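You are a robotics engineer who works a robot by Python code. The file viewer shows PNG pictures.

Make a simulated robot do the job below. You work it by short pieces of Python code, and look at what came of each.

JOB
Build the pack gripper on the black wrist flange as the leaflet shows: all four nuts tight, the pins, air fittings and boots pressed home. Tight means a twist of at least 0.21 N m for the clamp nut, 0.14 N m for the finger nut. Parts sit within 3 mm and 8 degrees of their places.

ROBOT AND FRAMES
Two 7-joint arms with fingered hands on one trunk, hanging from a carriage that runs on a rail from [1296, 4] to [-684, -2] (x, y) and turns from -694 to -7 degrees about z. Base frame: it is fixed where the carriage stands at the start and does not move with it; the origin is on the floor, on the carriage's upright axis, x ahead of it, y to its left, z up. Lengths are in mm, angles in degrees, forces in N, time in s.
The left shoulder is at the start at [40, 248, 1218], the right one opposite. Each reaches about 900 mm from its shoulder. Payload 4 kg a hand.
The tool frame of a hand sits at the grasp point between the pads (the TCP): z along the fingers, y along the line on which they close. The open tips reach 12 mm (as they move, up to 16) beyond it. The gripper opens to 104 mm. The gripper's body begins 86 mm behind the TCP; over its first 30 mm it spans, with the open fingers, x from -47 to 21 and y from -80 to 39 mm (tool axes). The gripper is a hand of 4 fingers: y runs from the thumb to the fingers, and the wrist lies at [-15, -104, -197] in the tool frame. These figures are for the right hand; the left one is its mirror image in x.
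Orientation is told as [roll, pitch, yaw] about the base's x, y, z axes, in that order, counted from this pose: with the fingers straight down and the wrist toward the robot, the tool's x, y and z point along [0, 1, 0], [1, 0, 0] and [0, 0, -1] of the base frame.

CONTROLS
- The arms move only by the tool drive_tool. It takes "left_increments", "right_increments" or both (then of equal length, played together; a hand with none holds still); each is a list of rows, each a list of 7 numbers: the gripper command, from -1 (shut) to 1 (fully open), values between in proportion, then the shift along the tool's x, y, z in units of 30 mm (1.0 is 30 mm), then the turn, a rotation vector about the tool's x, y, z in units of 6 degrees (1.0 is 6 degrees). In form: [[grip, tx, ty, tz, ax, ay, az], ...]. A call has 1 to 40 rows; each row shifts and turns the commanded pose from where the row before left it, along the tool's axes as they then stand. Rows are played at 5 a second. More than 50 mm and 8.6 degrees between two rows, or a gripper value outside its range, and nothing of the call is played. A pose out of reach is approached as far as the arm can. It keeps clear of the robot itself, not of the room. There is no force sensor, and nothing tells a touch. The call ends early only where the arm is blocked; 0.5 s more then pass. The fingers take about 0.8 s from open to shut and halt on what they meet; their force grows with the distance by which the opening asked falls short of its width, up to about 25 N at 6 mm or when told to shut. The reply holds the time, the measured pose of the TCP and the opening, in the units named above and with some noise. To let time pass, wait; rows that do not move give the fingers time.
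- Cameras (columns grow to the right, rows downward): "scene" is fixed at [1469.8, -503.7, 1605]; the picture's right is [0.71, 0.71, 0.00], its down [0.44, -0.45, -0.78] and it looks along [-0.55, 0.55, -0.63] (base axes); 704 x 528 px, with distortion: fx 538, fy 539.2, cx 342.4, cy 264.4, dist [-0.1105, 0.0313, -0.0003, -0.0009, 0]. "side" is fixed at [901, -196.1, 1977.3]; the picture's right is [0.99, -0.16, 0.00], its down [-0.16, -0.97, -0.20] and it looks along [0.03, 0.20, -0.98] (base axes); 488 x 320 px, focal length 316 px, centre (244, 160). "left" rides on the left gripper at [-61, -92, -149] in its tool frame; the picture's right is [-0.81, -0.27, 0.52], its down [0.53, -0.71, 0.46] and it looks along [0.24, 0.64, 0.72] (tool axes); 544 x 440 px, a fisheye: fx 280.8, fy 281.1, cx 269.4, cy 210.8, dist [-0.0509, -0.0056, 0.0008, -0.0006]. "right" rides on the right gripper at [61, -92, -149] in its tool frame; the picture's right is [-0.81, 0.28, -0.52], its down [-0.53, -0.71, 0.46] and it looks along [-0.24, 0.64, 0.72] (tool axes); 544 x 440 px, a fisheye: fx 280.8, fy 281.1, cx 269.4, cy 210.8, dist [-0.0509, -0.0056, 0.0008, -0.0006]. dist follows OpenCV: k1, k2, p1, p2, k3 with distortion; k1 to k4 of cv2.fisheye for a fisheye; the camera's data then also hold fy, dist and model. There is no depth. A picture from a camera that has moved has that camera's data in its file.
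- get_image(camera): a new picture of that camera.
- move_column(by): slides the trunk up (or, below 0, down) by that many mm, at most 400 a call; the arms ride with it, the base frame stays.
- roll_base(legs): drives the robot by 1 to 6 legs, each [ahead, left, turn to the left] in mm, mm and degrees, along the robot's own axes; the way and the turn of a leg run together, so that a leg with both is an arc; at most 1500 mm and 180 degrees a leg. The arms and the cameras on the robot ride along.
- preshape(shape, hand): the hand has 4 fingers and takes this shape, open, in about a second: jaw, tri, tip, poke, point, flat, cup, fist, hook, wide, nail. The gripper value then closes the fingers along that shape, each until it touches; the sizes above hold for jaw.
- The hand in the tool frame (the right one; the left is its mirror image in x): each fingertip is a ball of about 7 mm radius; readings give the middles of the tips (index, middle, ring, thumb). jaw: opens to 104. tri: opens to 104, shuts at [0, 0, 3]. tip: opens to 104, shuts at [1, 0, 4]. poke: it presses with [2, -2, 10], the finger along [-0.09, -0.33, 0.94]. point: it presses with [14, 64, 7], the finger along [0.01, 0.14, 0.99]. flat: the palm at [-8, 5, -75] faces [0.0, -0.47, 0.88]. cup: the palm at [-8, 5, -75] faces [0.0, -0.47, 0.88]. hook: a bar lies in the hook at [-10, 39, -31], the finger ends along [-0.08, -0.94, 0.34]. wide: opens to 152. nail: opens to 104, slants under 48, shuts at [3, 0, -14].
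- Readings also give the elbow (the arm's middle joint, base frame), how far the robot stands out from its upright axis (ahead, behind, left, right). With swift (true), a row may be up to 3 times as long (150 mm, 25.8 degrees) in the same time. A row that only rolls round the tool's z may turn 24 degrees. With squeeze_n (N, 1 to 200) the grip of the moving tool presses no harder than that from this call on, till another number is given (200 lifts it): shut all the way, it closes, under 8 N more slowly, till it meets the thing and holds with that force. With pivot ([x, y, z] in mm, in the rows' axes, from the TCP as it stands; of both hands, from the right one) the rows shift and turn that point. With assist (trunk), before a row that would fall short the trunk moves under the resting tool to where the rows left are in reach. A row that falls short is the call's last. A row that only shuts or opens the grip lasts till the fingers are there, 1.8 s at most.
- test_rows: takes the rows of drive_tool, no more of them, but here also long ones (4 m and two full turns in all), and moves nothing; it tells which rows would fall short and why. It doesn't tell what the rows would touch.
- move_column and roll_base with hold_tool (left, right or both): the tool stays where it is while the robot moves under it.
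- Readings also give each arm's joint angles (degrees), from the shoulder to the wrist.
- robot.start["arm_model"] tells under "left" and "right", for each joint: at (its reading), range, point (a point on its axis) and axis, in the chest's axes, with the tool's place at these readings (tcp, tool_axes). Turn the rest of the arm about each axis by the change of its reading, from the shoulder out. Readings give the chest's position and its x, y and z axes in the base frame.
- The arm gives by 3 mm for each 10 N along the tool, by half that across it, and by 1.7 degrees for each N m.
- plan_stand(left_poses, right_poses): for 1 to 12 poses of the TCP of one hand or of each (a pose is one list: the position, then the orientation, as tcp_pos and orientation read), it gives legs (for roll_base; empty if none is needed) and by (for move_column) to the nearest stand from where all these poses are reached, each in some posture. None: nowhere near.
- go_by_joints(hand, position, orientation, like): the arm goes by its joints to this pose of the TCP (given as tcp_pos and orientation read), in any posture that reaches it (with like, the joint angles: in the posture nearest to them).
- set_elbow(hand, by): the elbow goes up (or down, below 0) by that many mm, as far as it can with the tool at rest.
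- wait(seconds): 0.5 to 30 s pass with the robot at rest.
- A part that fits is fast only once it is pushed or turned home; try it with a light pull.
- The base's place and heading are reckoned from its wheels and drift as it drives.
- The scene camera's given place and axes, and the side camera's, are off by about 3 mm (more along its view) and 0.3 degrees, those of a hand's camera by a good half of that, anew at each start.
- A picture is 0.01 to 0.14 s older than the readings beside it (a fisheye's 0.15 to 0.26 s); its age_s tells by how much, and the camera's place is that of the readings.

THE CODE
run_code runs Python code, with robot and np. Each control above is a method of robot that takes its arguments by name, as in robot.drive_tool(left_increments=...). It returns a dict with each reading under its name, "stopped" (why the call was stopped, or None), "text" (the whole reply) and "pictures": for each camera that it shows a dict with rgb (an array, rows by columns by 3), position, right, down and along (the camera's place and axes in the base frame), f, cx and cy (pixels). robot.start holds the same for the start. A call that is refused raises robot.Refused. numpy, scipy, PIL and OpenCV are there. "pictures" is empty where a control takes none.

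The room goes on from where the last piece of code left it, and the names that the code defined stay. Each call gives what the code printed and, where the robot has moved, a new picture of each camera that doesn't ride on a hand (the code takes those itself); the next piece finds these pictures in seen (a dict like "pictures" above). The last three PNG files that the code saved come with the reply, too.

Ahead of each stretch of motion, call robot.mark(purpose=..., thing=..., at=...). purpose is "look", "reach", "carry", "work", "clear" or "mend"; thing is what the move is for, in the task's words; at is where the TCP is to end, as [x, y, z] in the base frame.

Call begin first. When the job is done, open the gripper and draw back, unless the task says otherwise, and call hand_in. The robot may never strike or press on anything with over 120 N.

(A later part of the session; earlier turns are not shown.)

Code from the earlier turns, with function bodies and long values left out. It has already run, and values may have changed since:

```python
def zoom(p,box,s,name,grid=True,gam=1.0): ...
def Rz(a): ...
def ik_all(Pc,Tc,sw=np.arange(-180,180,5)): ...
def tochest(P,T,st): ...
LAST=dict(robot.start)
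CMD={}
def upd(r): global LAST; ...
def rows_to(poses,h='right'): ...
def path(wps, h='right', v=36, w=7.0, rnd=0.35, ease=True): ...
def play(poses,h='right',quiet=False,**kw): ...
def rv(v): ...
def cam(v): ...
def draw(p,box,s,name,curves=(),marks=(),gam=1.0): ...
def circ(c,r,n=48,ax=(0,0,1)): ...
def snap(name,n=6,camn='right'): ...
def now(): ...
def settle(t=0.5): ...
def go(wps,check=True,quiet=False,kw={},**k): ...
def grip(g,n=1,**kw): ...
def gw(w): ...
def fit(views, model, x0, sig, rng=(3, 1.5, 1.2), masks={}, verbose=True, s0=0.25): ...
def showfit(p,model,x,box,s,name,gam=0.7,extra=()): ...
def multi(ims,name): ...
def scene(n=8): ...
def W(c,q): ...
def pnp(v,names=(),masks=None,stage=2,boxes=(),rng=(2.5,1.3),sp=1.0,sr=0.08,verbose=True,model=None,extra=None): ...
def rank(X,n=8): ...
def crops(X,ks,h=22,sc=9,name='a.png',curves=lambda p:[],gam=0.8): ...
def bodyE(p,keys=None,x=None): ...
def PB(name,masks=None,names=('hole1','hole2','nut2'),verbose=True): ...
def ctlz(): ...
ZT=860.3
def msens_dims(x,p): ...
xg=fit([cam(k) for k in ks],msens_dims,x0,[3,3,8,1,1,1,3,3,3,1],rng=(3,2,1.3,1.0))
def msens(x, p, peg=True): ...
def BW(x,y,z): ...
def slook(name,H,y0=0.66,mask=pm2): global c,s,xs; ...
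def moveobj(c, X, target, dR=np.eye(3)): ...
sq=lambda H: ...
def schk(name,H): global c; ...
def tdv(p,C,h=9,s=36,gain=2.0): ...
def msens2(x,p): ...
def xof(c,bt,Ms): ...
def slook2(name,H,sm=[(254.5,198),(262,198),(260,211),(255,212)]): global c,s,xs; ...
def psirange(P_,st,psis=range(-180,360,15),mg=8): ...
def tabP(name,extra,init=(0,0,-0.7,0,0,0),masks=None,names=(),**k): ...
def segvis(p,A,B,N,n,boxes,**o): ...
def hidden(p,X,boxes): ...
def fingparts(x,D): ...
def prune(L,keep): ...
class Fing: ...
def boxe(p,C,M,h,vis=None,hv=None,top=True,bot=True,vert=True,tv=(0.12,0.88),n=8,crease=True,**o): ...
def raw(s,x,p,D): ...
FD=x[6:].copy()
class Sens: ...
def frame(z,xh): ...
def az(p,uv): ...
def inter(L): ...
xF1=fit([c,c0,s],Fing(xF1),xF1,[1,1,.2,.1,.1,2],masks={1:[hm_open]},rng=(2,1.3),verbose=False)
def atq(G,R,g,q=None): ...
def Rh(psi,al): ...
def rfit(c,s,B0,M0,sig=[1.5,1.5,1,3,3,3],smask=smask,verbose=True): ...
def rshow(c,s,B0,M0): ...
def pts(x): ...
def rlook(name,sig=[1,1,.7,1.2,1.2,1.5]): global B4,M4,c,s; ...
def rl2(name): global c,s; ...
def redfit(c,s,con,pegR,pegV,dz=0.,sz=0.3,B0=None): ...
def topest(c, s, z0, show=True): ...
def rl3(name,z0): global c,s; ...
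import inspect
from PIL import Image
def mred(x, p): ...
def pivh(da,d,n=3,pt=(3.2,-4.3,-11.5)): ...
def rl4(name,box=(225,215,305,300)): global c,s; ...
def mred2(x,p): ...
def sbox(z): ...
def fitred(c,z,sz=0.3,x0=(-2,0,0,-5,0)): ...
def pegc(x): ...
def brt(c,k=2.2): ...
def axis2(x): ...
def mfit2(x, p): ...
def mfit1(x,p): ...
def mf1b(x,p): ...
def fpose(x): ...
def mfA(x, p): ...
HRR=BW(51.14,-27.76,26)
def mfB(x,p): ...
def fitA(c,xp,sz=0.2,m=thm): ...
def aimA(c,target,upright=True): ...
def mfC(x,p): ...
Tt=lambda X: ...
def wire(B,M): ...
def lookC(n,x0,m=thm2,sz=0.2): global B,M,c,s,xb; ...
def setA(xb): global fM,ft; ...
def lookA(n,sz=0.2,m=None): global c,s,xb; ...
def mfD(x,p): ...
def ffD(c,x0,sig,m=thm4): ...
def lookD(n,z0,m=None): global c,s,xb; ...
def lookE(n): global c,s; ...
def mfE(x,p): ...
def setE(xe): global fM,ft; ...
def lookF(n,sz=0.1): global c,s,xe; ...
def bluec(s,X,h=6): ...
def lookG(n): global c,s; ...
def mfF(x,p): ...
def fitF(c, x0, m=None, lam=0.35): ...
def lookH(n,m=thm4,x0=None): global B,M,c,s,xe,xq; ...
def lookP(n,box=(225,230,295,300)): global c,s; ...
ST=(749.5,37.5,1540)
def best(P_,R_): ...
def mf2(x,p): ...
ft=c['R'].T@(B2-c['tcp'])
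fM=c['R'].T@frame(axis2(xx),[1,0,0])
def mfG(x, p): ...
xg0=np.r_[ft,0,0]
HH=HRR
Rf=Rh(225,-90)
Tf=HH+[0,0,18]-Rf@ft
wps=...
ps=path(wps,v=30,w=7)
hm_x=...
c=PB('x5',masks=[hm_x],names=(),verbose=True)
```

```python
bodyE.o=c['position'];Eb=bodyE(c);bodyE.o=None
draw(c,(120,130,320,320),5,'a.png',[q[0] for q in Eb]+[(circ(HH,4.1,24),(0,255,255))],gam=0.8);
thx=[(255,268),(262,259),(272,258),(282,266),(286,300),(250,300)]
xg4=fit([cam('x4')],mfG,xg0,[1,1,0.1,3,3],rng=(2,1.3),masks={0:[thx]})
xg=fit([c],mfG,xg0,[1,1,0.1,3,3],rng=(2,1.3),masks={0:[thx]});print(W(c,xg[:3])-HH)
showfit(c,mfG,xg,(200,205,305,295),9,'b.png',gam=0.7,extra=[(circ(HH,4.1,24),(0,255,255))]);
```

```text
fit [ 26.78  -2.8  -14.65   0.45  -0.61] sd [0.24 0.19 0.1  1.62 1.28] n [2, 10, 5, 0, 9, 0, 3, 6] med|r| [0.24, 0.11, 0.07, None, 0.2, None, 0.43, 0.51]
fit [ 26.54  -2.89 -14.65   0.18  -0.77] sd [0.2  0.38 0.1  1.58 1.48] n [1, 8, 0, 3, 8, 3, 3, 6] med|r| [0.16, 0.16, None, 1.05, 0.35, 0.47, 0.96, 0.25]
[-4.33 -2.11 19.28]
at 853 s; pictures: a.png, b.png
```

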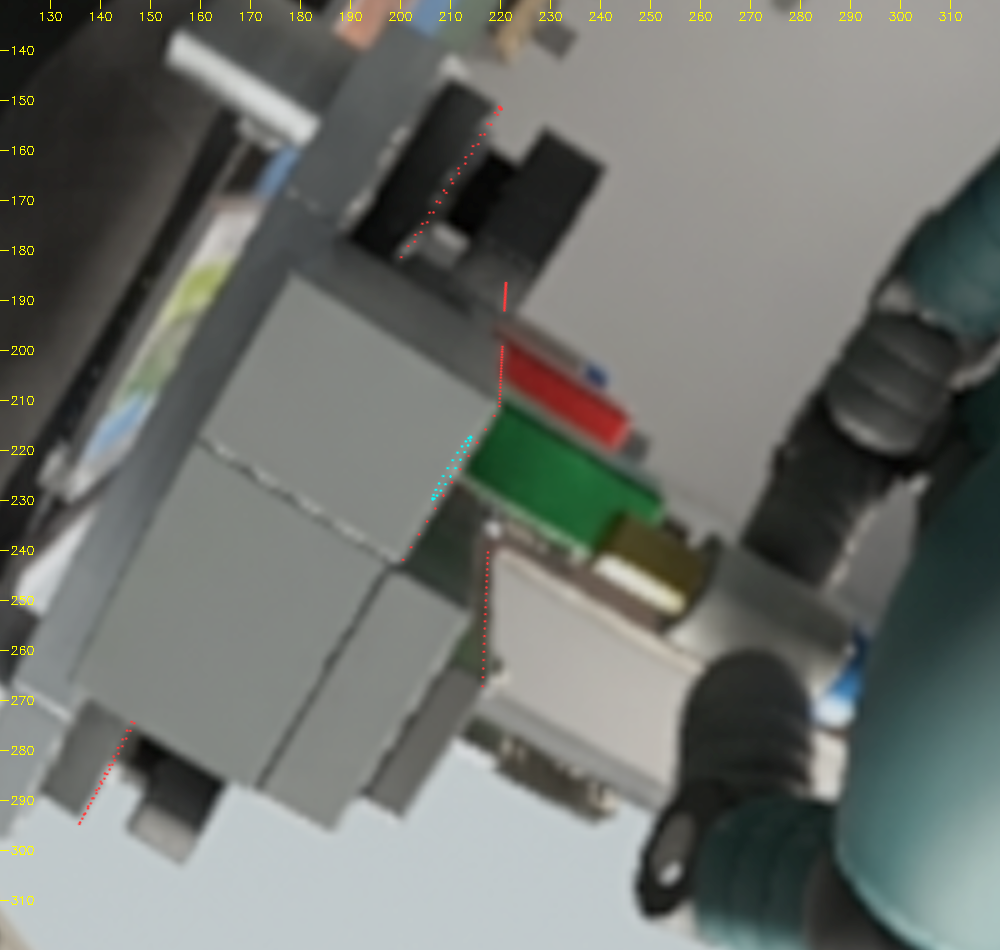

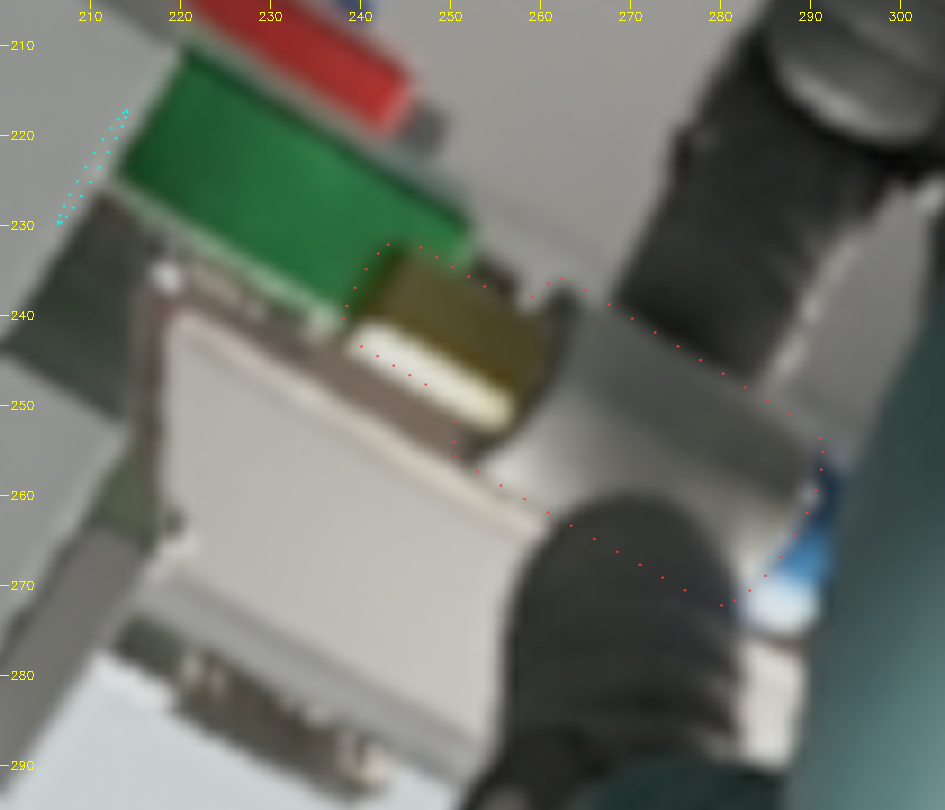

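```python
def setG(xg):
    global ft,fM
    ft=np.array(xg[:3]);fM=frame(rv([0,xg[3],xg[4]])@np.array([-1.,0,0]),[0,0,1])
def lookX(n,box=(215,210,305,295)):
    global c,xg
    snap(n,8);c=PB(n,masks=[hm_x],names=(),verbose=True)
    xn=fit([c],mfG,xg,[1,1,0.1,3,3],rng=(2,1.3),masks={0:[thx]},verbose=False);a=c['R']@fM[:,2]
    print('rigid',W(c,ft)-HH,'lean',np.degrees([-a[1],a[0]]),'refit',xn,W(c,xn[:3])-HH,'read-ctl',now()[0]-ctlz(),LAST['right_fingertips'][0],LAST['right_fingertips'][3],LAST['right_grip_width'])
    multi([zoom(c,box,6,'b.png',gam=0.7),showfit(c,mfG,xg,box,6,'b.png',gam=0.7,extra=[(circ(HH,4.1,24),(0,255,255))])],'b.png');return xn
xg=(xg+xg4)/2;setG(xg);t=aimA(c,HH+[0,0,2.5]);p,R,g=CMD['right']
go([(np.r_[t[0][:2],p[2]-6],t[1],g),t],v=5,w=2,quiet=True);settle(0.8);xn=lookX('x6')
```

```text
x6 dv [-2.8  -1.49  0.98  0.06 -0.02  0.08] sd [0.22 0.08 0.05] edges 305 0.26 pts {} tcp [ 700.4    37.71 1006.35] rpy [ -89.94   -0.64 -135.  ]
rigid [0.24 0.77 3.26] lean [-0.24 -0.31] refit [ 26.14  -4.12 -14.63   0.76  -4.6 ] [1.14 1.69 3.76] read-ctl [ 0.44  0.28 -1.24] [3.7, 10.6, -13.9] [3.5, -14.2, -14.5] 9.0
at 856 s; pictures: scene, side, b.png
```

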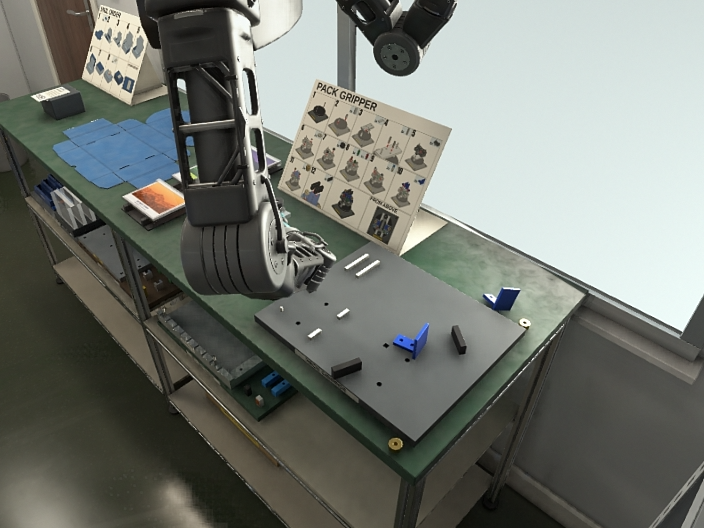

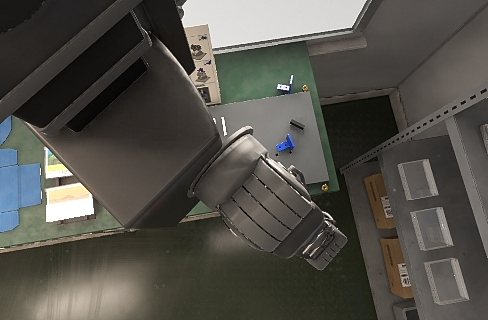

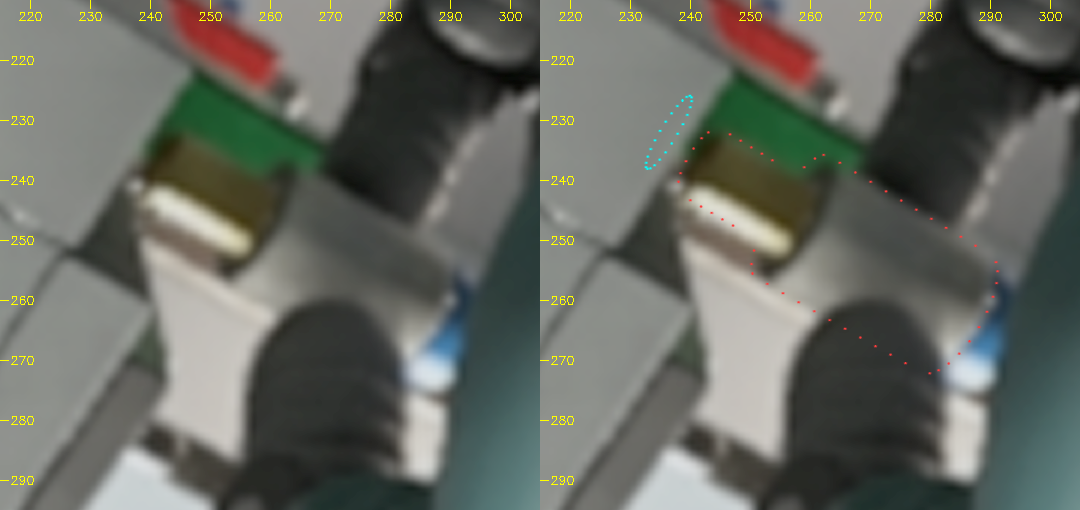

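```python
bx=(232,226,272,262)
multi([showfit(cam(n),mfG,xg,bx,10,'b.png',gam=0.6) for n in ('x4','x5','x6')],'b.png');
multi([zoom(cam(n),bx,10,'c.png',gam=0.6) for n in ('x4','x5','x6')],'c.png');
```

```text
at 856 s; pictures: b.png, c.png
```

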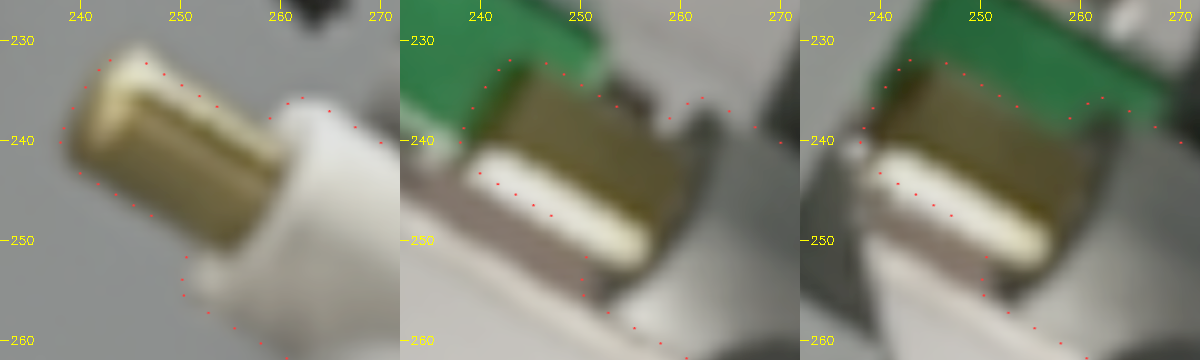

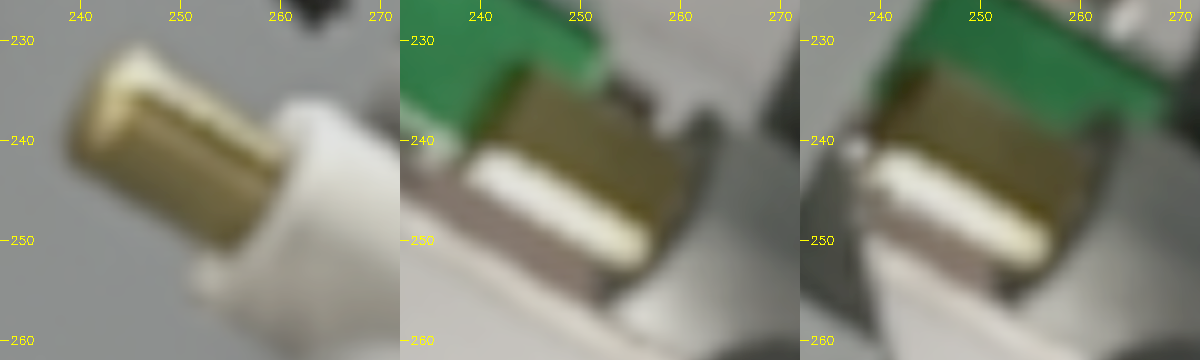

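```python
xg[1]-=0.25;setG(xg);p,R,g=CMD['right']
play([(p+[-0.4,-0.9,-0.6],R,g),(p+[-0.4,-0.9,-1.5],R,g),(p+[-0.4,-0.9,-2.3],R,g)],quiet=True);settle(0.8);xn=lookX('x7')
```

```text
x7 dv [-2.27 -0.57  0.74 -0.01 -0.    0.1 ] sd [0.22 0.09 0.05] edges 295 0.25 pts {} tcp [ 700.53   36.05 1004.84] rpy [ -89.96   -0.62 -134.98]
rigid [ 0.55 -0.69  1.75] lean [-0.2  -0.31] refit [ 26.4   -4.19 -14.64   0.29  -4.28] [1.32 0.1  1.99] read-ctl [ 0.38 -1.39 -0.51] [3.7, 10.6, -13.9] [3.5, -14.2, -14.5] 9.0
at 857 s; pictures: scene, side, b.png
```

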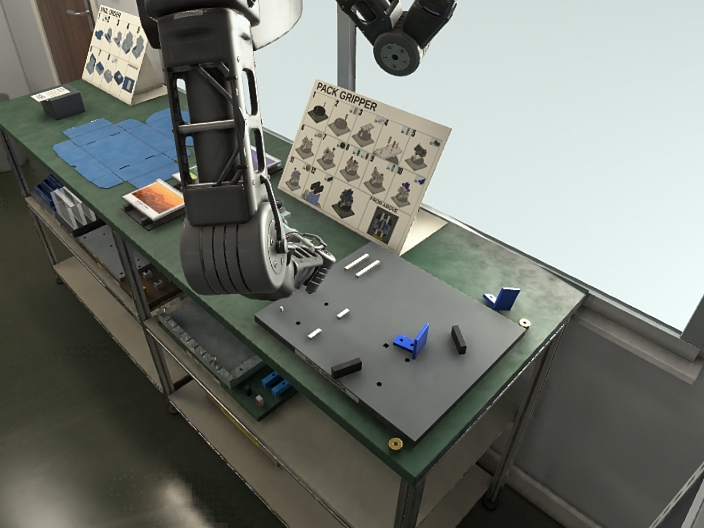

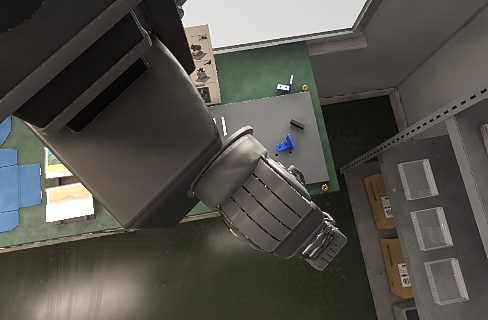

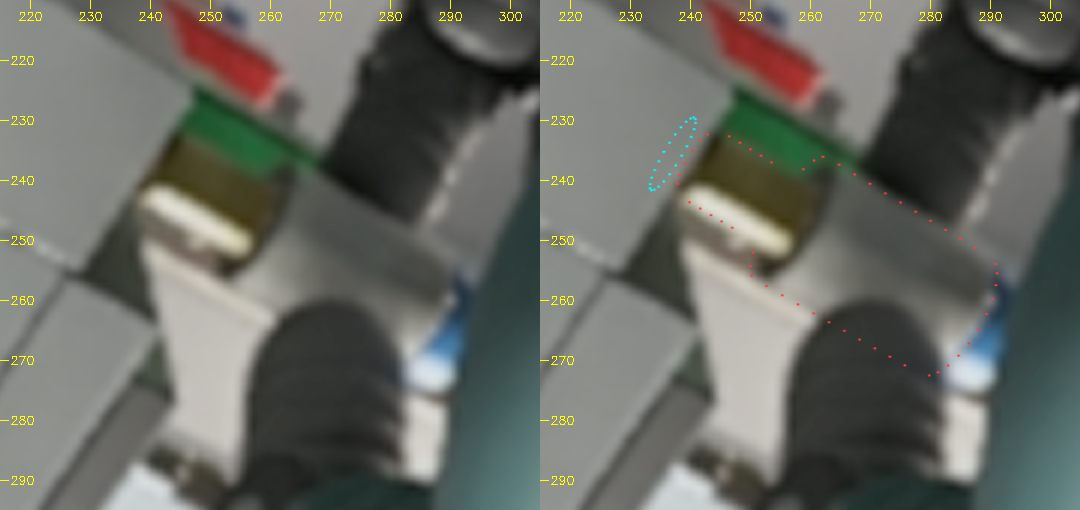

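```python
p,R,g=CMD['right']
play([(p+[-0.5,0.45,-0.5],R,g),(p+[-0.5,0.45,-1.2],R,g),(p+[-0.5,0.45,-1.9],R,g)],quiet=True);settle(0.7);xn=lookX('x8')
```

```text
x8 dv [-1.7  -1.97  1.86 -0.02  0.07  0.07] sd [0.24 0.09 0.05] edges 274 0.26 pts {} tcp [ 699.99   36.71 1002.87] rpy [ -90.05   -0.62 -135.02]
rigid [-0.03 -0.02 -0.24] lean [-0.14 -0.24] refit [ 26.47  -3.4  -14.65  -0.12  -2.04] [ 0.19  0.21 -0.06] read-ctl [-0.13  0.17 -1.6 ] [3.7, 10.6, -13.9] [3.5, -14.2, -14.5] 9.0
at 859 s; pictures: scene, side, b.png
```

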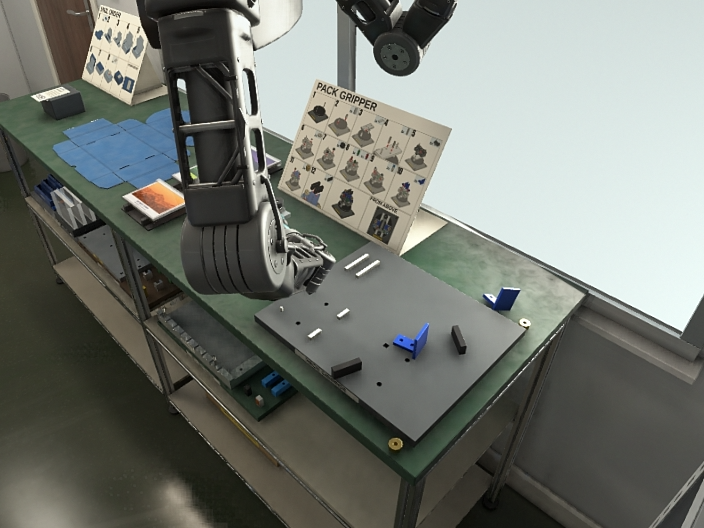

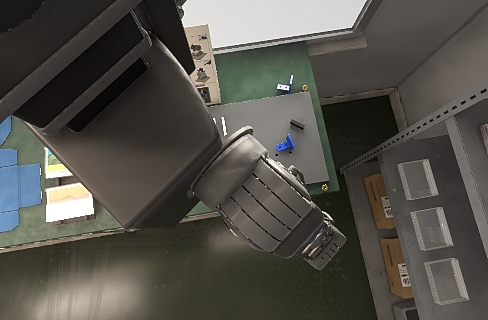

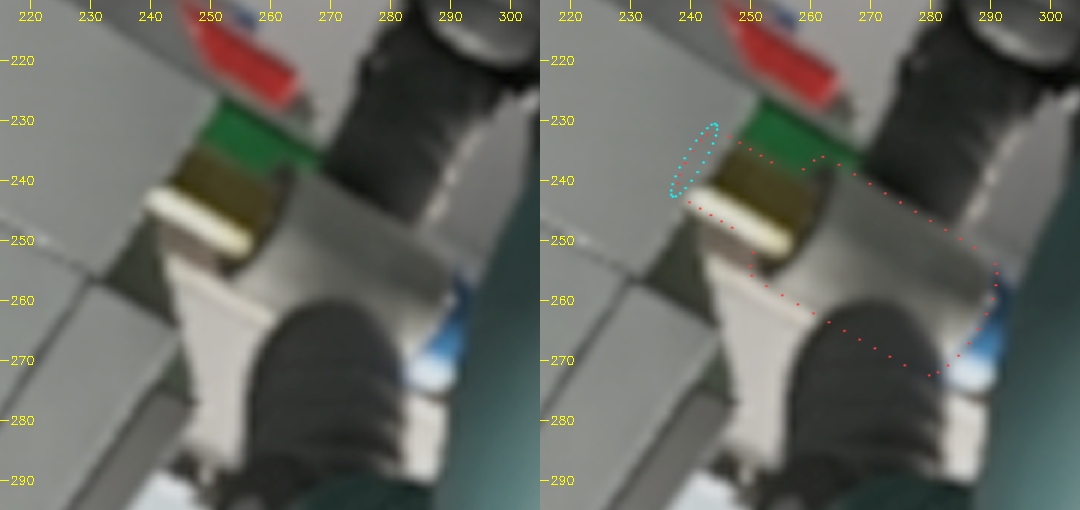

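```python
robot.mark(purpose='work',thing='air fitting',at=[700,37,997])
p,R,g=CMD['right']
play([(p+[0,0,-z],R,g) for z in (1,2,3)],quiet=True);settle(0.7);xn=lookX('x9')
```

```text
x9 dv [-1.42 -1.03  0.36  0.03  0.05  0.03] sd [0.23 0.09 0.06] edges 275 0.25 pts {} tcp [699.31  37.1  999.27] rpy [ -90.07   -0.68 -134.98]
rigid [-0.72  0.37 -3.85] lean [-0.16 -0.19] refit [ 26.48  -2.96 -14.66  -0.72  -0.31] [-0.81  0.27 -3.67] read-ctl [-0.92 -0.3  -0.6 ] [3.8, 8.6, -14.0] [2.0, -11.8, -14.9] 6.1
at 860 s; pictures: scene, side, b.png
```

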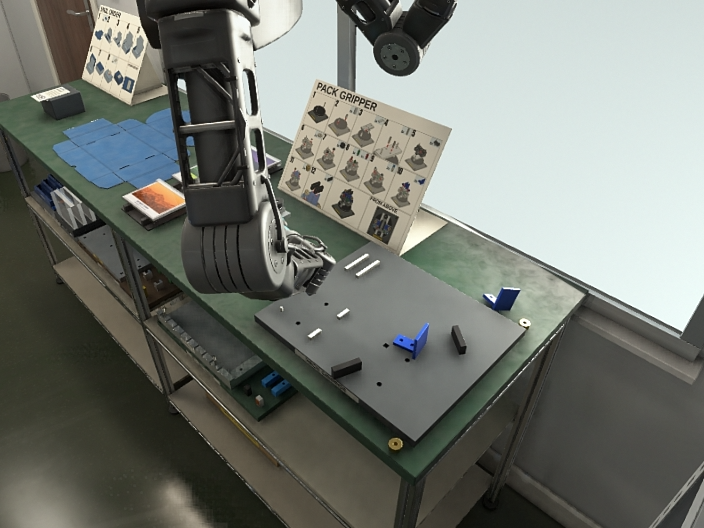

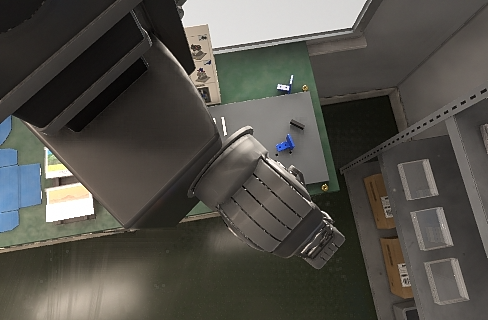

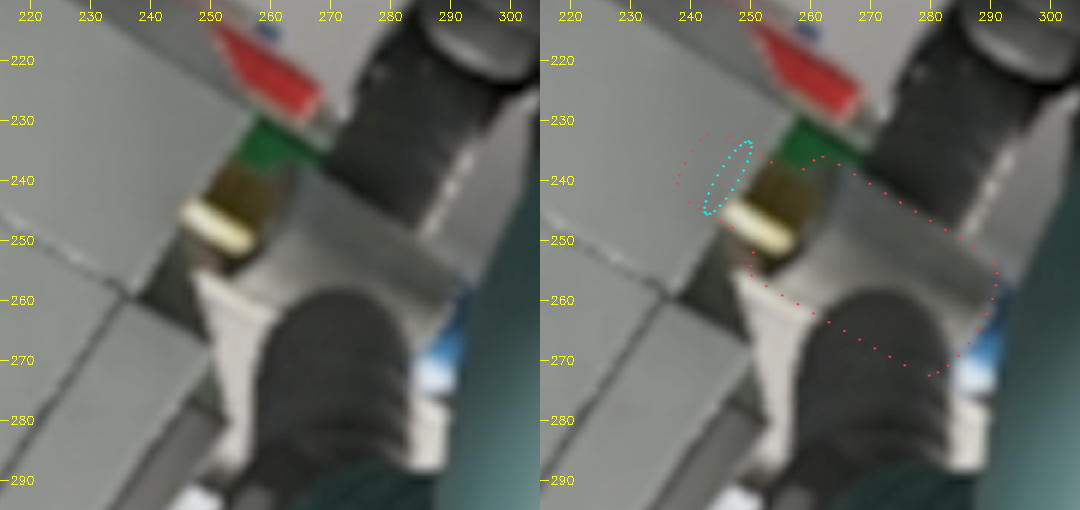

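```python
p,R,g=CMD['right']
play([(p+[0.2*z,-0.1*z,-z],R,g) for z in (1,2,3.1)],quiet=True);settle(0.6);xn=lookX('x10')
```

```text
x10 dv [-2.13 -2.12  1.18  0.1   0.06  0.09] sd [0.29 0.1  0.06] edges 280 0.25 pts {} tcp [699.95  36.96 996.19] rpy [ -90.06   -0.69 -135.01]
rigid [-0.09  0.21 -6.93] lean [-0.18 -0.19] refit [ 26.36  -3.   -14.66  -0.02  -0.89] [-0.15  0.15 -6.64] read-ctl [-0.12  0.85 -1.5 ] [3.8, 8.6, -14.0] [2.0, -11.8, -14.9] 6.0
at 862 s; pictures: scene, side, b.png
```

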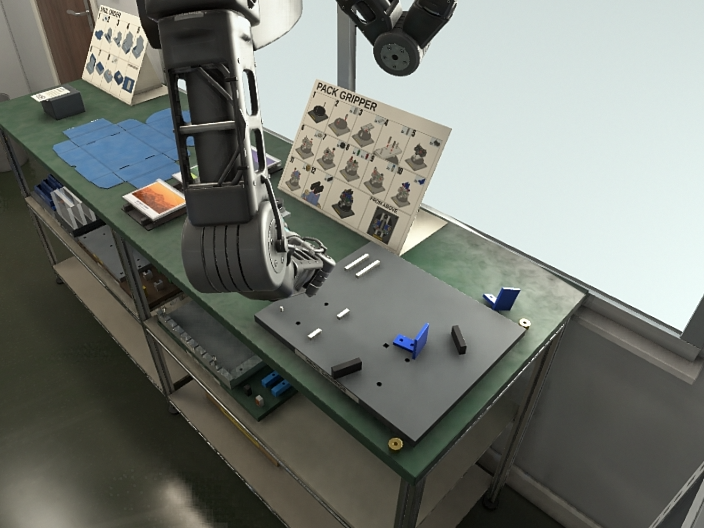

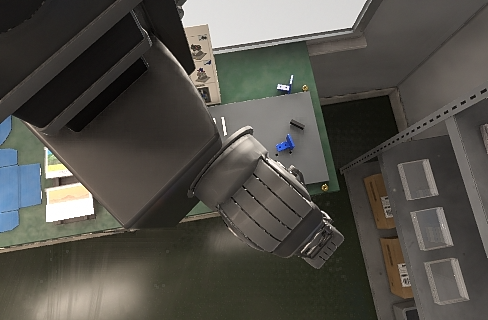

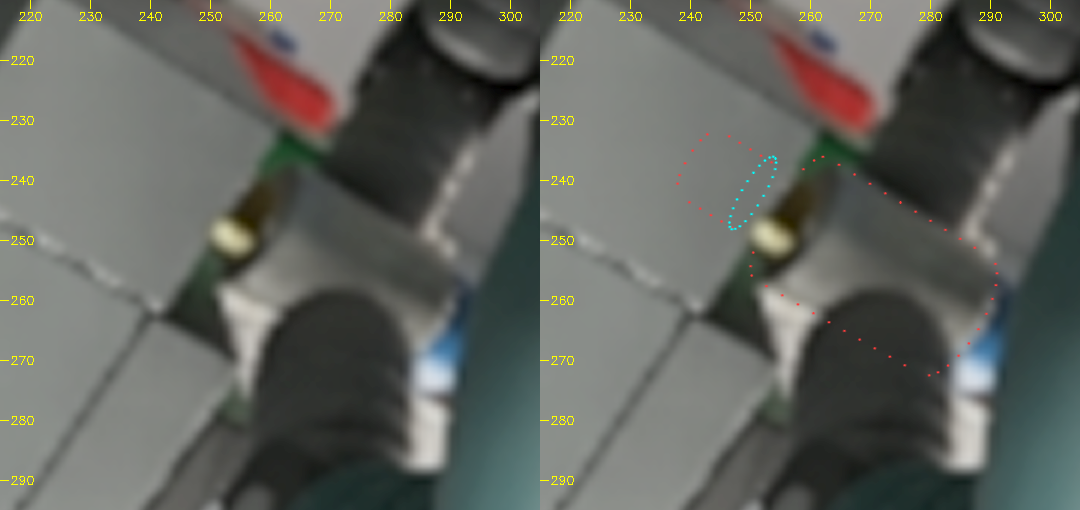

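```python
robot.mark(purpose='clear',thing='air fitting',at=[730,8,1000])
p,R,g=CMD['right'];ne=np.array([0.707,0.707,0])
play([(p+ne*0.5,R,gw(15)),(p+ne*1.5,R,gw(23)),(p+ne*2,R,gw(27))],quiet=True,squeeze_n=200);settle(0.5)
snap('x11',8);c=PB('x11',masks=[hm_x],names=(),verbose=True);print(LAST['right_fingertips'])
xs=np.r_[HH-[0,0,11.5],0,0]
multi([zoom(c,(215,205,305,295),6,'b.png',gam=0.7),draw(c,(215,205,305,295),6,'b.png',wire(*fpose(xs)),gam=0.7)],'b.png');
```

```text
x11 dv [-3.16 -1.84  1.34 -0.02  0.09  0.07] sd [0.27 0.09 0.06] edges 279 0.23 pts {} tcp [701.84  37.63 996.07] rpy [ -90.06   -0.64 -135.01]
[[1.6, 21.2, -13.5], [-8.8, -4.2, -47.0], [-25.0, -7.4, -56.2], [2.4, -21.7, -15.8]]
at 864 s; pictures: scene, side, b.png
```

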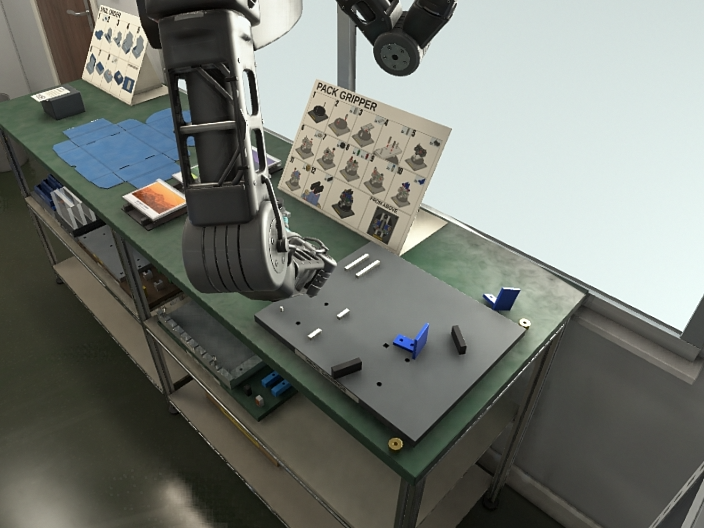

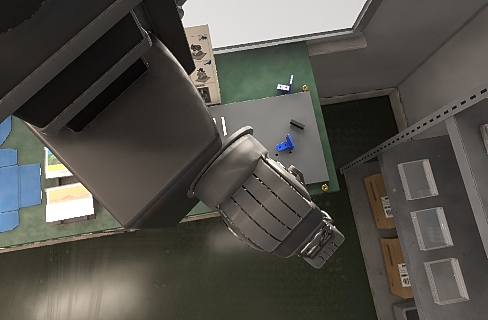

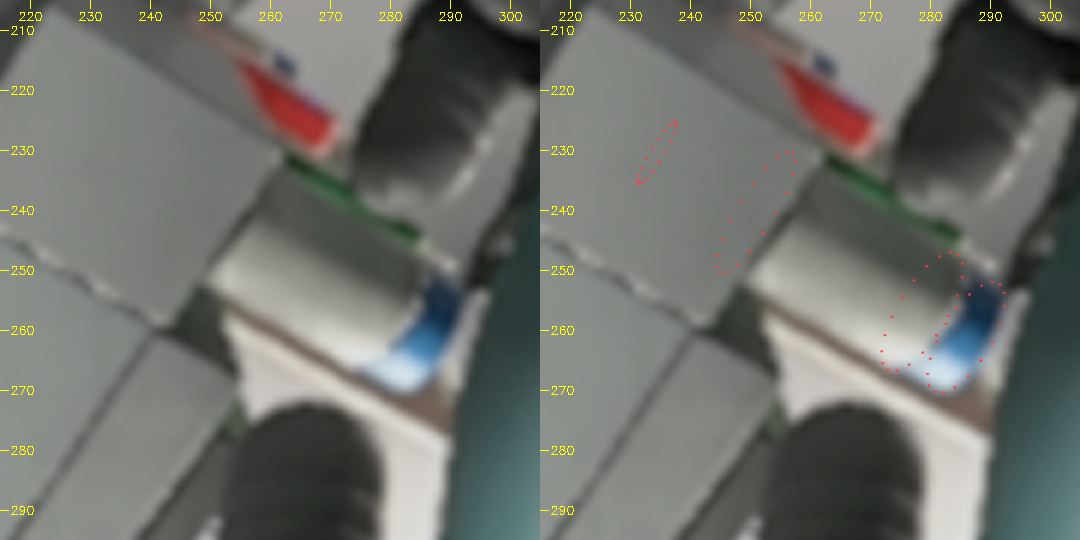

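```python
p,R,g=CMD['right'];se=np.array([0.707,-0.707,0])
go([(p+se*32+[0,0,3],R,g),(p+se*60+[0,0,40],Rh(215,-80),g),(np.array([775,-5,1065.]),Rh(170,-48),g),(np.array([745,10,1075.]),Rh(115,-12),gw(50))],v=26,w=7.5,quiet=True)
robot.mark(purpose='reach',thing='air fitting',at=[712,28,1017])
upd(robot.preshape(shape='tri',hand='right'));CMD['right'][2]=1.0
R1=Rh(45,0);T=HH+[0,0,42]-R1@np.array([0,0.5,0])
go([(T+[3,-2,40],Rh(55,0),gw(12)),(T+[0,0,15],R1,gw(4)),(T,R1,gw(4))],v=22,w=8,quiet=True,kw=dict(squeeze_n=200));settle(0.8)
lookP('x12',box=(215,230,295,310));print(LAST['right_joint angles'])
```

```text
tcp [-1.54 -0.96 43.55] read-ctl [-0.28  0.12 -0.06] [[8.8, 8.9, 3.9], [-9.1, 8.4, 3.7], [-24.8, -6.8, -54.5], [1.0, -9.6, 3.5]] [array([-1.5 , 11.53, 39.55]), array([10.85, -1.44, 39.88]), array([-9.  , -7.09, 40.07])]
[-33.6, 19.9, -82.8, 108.0, -67.9, -78.8, 82.7]
at 873 s; pictures: scene, side, b.png
```

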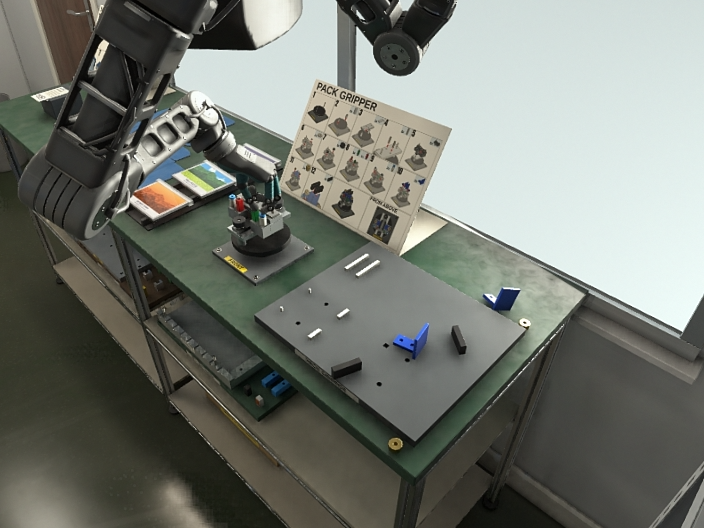

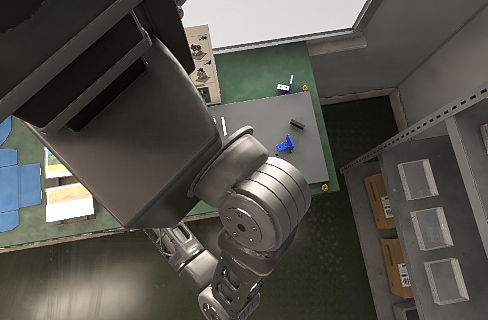

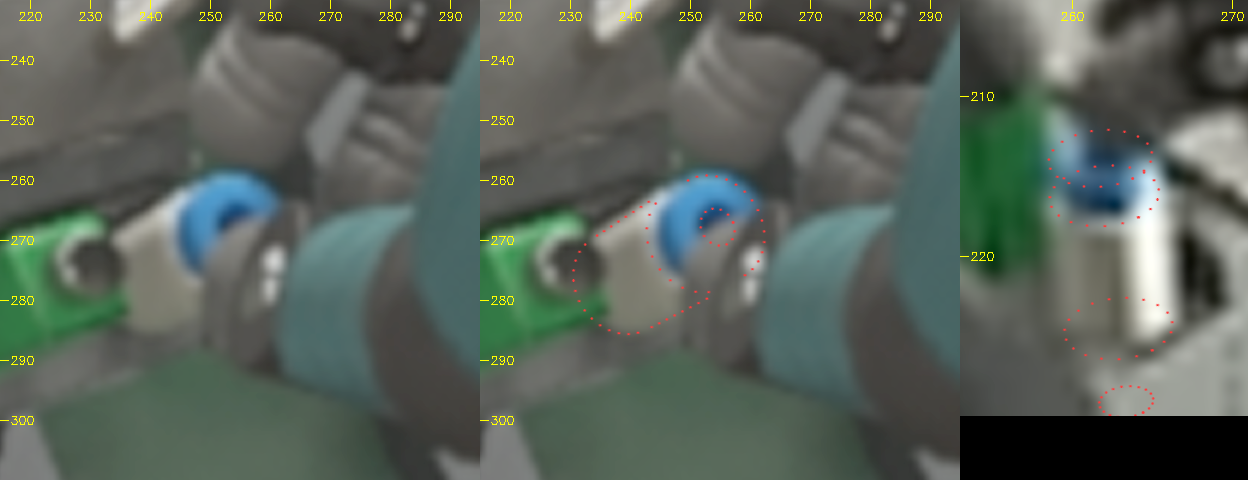

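```python
robot.mark(purpose='work',thing='air fitting',at=[713,29,1010])
p,R,g=CMD['right'];d=np.array([2.2,1.7,0])
play([(p+d-[0,0,1.5],R,-1),(p+d-[0,0,3],R,-1)],quiet=True,squeeze_n=12);grip(-1,1)
play([(p+d-[0,0,z],R,-1) for z in (5.5,8,10.5,13,15,17)],quiet=True);settle(0.6);lookP('x13',box=(215,230,295,310))
```

```text
tcp [ 1.83  0.52 33.45] read-ctl [ 1.68 -0.49  7.97] [[8.0, 3.1, 4.6], [-9.2, 1.3, 2.8], [-25.1, -4.5, -65.8], [-0.1, -4.0, 1.7]] [array([-1.62,  8.34, 28.78]), array([ 9.27, -5.07, 30.72]), array([-0.92, -2.39, 31.75])]
at 876 s; pictures: scene, side, b.png
```

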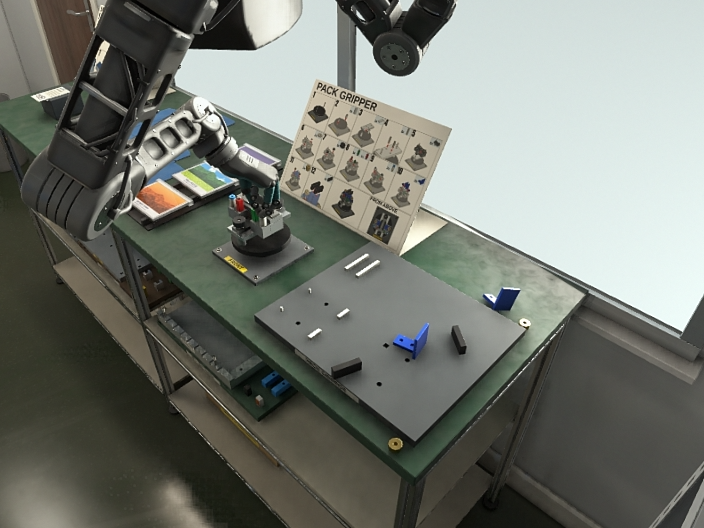

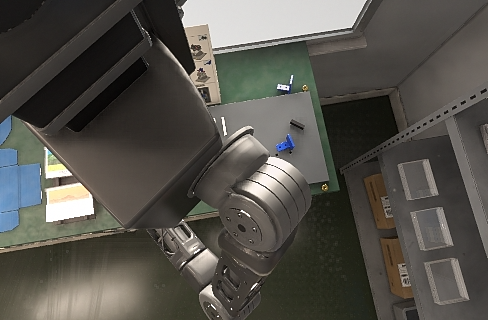

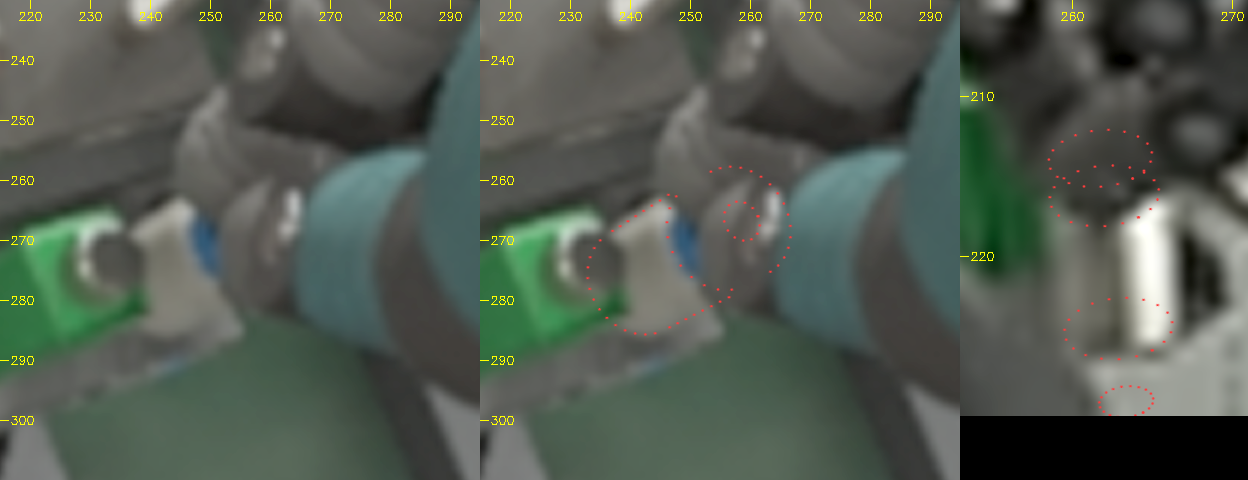

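```python
robot.mark(purpose='work',thing='air fitting',at=[712,28,1004])
p,R,g=CMD['right'];p=p+[-1.0,-1.0,0]   # commanded height is about 26.5 over the block
play([(p+[1,1,5],R,-1),(p+[0.5,0.5,11],R,gw(4)),(p+[0,0,12],R,gw(22)),(p+[0,0,11],R,gw(23)),(p+[0,0,5],R,gw(23)),(p+[0,0,0],R,gw(22)),(p+[0,0,-2.3],R,gw(20))],quiet=True,squeeze_n=200)
grip(-1,1,squeeze_n=3.5);settle(0.5);lookP('x14',box=(215,230,295,310));i1=np.array(Image.open('b.png'))
p,R,g=CMD['right']
play([(p+[0,0,z],R,g) for z in (1.3,2.6,4.0,5.0)],quiet=True);settle(0.5);lookP('x15',box=(215,230,295,310));Image.fromarray(i1).save('a.png')
```

```text
tcp [ 0.13 -0.79 24.42] read-ctl [ 0.99 -0.28  0.43] [[8.5, 7.9, 4.1], [-8.9, 8.2, 3.6], [-25.1, -7.1, -59.7], [0.1, -9.0, 3.0]] [array([-0.3 , 10.76, 20.22]), array([12.24, -1.29, 20.89]), array([-6.27, -7.13, 21.44])]
tcp [ 0.06 -0.84 27.59] read-ctl [-0.05 -1.01 -1.38] [[8.9, 8.5, 5.0], [-8.4, 8.6, 5.1], [-25.1, -6.5, -62.0], [0.1, -9.0, 3.0]] [array([-0.23, 11.42, 22.48]), array([12.11, -0.71, 22.55]), array([-6.34, -7.18, 24.61])]
at 881 s; pictures: scene, side, b.png, a.png
```

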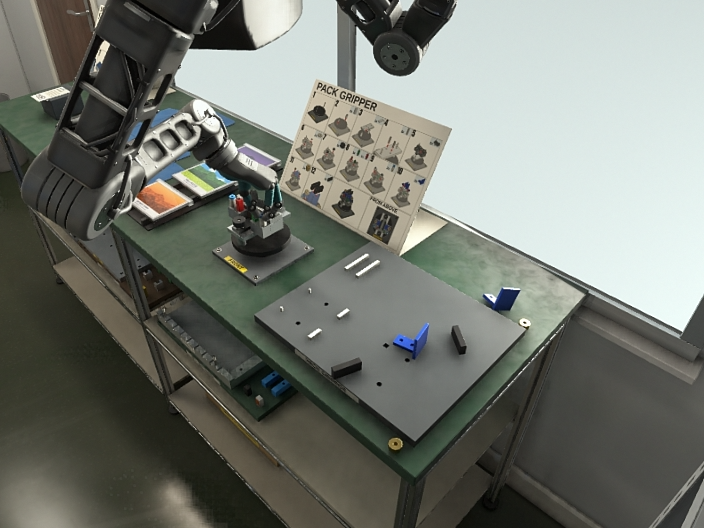

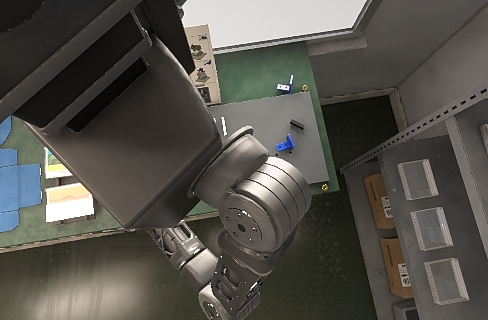

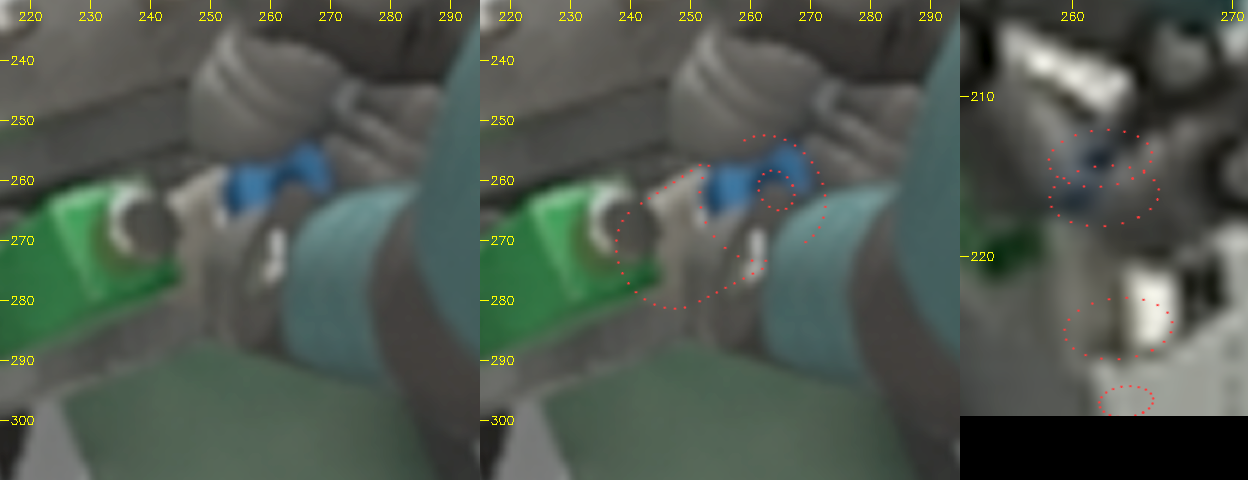

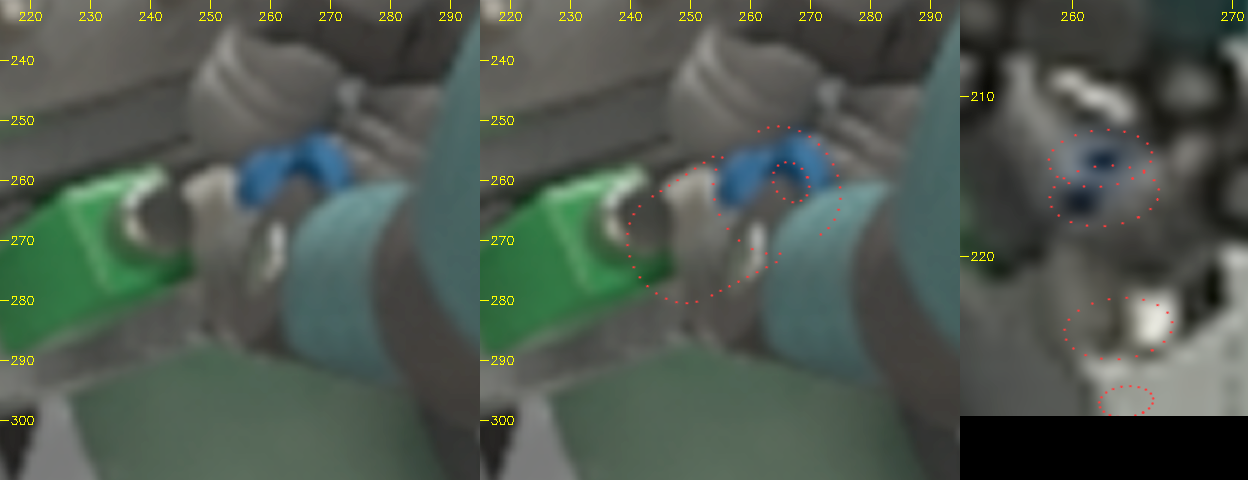

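```python
print(FD,xF1)
X2=np.array([1140,277,880.]);print(rank(X2,8))
crops(X2,[a[1] for a in rank(X2,4)],h=60,sc=2.5,name='a.png')
for psi in (-17,-10,0,20,140,163,170):
    for al in (0,):
        b=best([1151,273,905],Rh(psi,al));print(psi,al,None if b is None else (np.round(b[:7]),round(b[10])))
```

```text
[11.23 33.91 11.94  6.09  6.26 23.36 49.24  2.96  2.93 21.84] [1071.82   52.1   879.21    0.1    -0.06   12.34]
[(187, 't2', array([ 86., 202.]), array([-90.,  62.])), (207, 't3', array([ 90., 218.]), array([-91.,  65.])), (225, 't1', array([ 85., 234.]), array([-88.,  67.])), (308, 'u1', array([366., 406.]), array([-80.,  51.])), (378, 'w2', array([142.,  23.]), array([-146.,   25.])), (384, 'w3', array([139.,  32.]), array([-146.,   27.])), (398, 'w1', array([132.,  51.]), array([-146.,   31.])), (399, 'p2', array([248.,  54.]), array([-171.,   24.]))]
-17 0 (array([ 41.,  -3., -91.,  46.,  16., -80., 128.]), 20)
-10 0 (array([ 40.,  -0., -92.,  51.,  13., -78., 124.]), 23)
0 0 (array([ 38.,   4., -88.,  56.,   6., -75., 115.]), 27)
20 0 (array([ 37.,  11., -89.,  65.,   2., -65., 102.]), 34)
140 0 (array([ 48.,   8., -92.,  36., 117., -48., -99.]), 31)
163 0 None
170 0 None
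at 881 s; pictures: a.png
```

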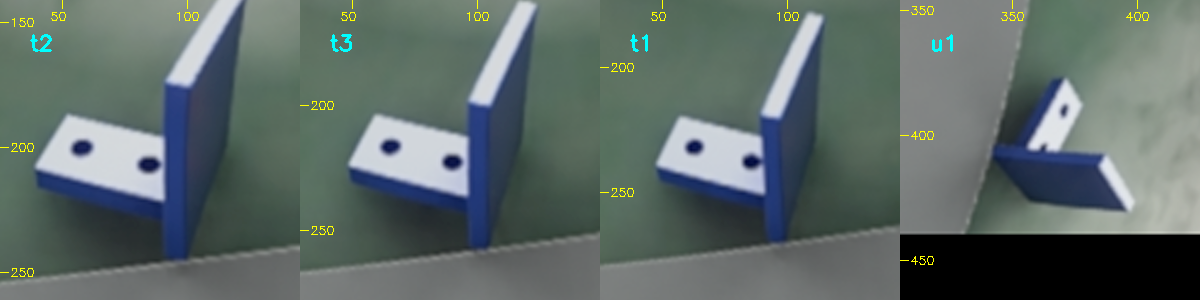

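```python
trayB=(np.array([1021.3,77.2,869.3]),np.eye(3),[200.7,170.3,9.1])
xF2=np.array([1118.2,284,ZT,0,0,-17.3])
for it in range(2):
    mF=Fing(xF2,occ=[trayB]);xF2=fit([cam(k) for k in('t1','t2','t3')],mF,xF2,[3,3,1.5,2,2,3],rng=(3,2,1.3))
crops(X2,['t2','t3','t1','u1'],h=60,sc=2.5,name='a.png',curves=lambda p:[q[0] for q in Fing(xF2,occ=[trayB])(xF2,p)])
print(BW(-50,0,41),BW(-28,0,41),BW(50,0,41))
```

```text
fit [1118.05  284.66  860.51   -0.11    0.25  -20.79] sd [0.13 0.23 0.47 0.27 0.23 0.25] n [11, 12, 0, 8, 12, 0, 0, 0, 5, 11, 12, 8, 6, 10, 12, 0, 4, 6, 7, 1, 0, 6, 3, 8, 3, 2, 11, 12, 0, 7, 7, 7, 1, 0, 5, 8, 10, 4, 4] med|r| [0.24, 0.43, None, 0.64, 0.84, None, None, None, 0.56, 0.92, 0.19, 0.75, 0.38, 0.45, 0.29, None, 0.41, 0.41, 0.35, 0.12, None, 0.74, 0.55, 0.92, 1.07, 0.33, 0.33, 0.29, None, 0.59, 1.02, 0.08, 0.58, None, 0.84, 0.71, 0.24, 0.58, 0.87]
fit [1118.35  286.34  860.89    0.21    1.06  -22.94] sd [0.08 0.18 0.36 0.18 0.18 0.17] n [4, 1, 11, 9, 12, 2, 0, 1, 6, 9, 12, 7, 11, 20, 8, 5, 4, 4, 7, 1, 8, 3, 3, 9, 4, 7, 8, 10, 8, 2, 5, 3, 8, 8, 12, 6, 3, 2, 6, 8, 10, 20, 5] med|r| [1.09, 0.88, 0.46, 0.53, 0.1, 0.32, None, 0.9, 0.55, 0.6, 0.4, 0.05, 0.76, 0.27, 0.49, 0.72, 0.71, 0.54, 0.59, 1.44, 0.45, 0.14, 0.68, 0.56, 0.67, 0.37, 0.94, 0.2, 0.5, 0.33, 0.74, 0.69, 0.51, 0.57, 0.07, 0.21, 0.06, 0.56, 0.43, 0.22, 1.05, 0.43, 0.66]
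[610.87  54.91 991.41] [632.87  55.17 991.42] [710.87  56.07 991.48]
at 881 s; pictures: a.png
```

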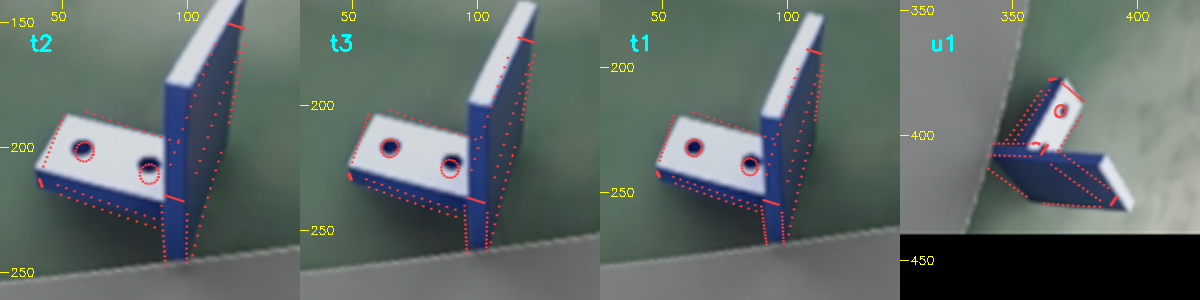

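```python
multi([zoom(cam('t2'),(30,120,140,260),5,'a.png'),zoom(cam('t1'),(35,165,145,305),5,'a.png')],'a.png')
multi([zoom(cam('u1'),(335,365,405,440),8,'b.png'),zoom(scene(30),(475,280,535,335),10,'b.png')],'b.png');
```

```text
at 881 s; pictures: a.png, b.png
```

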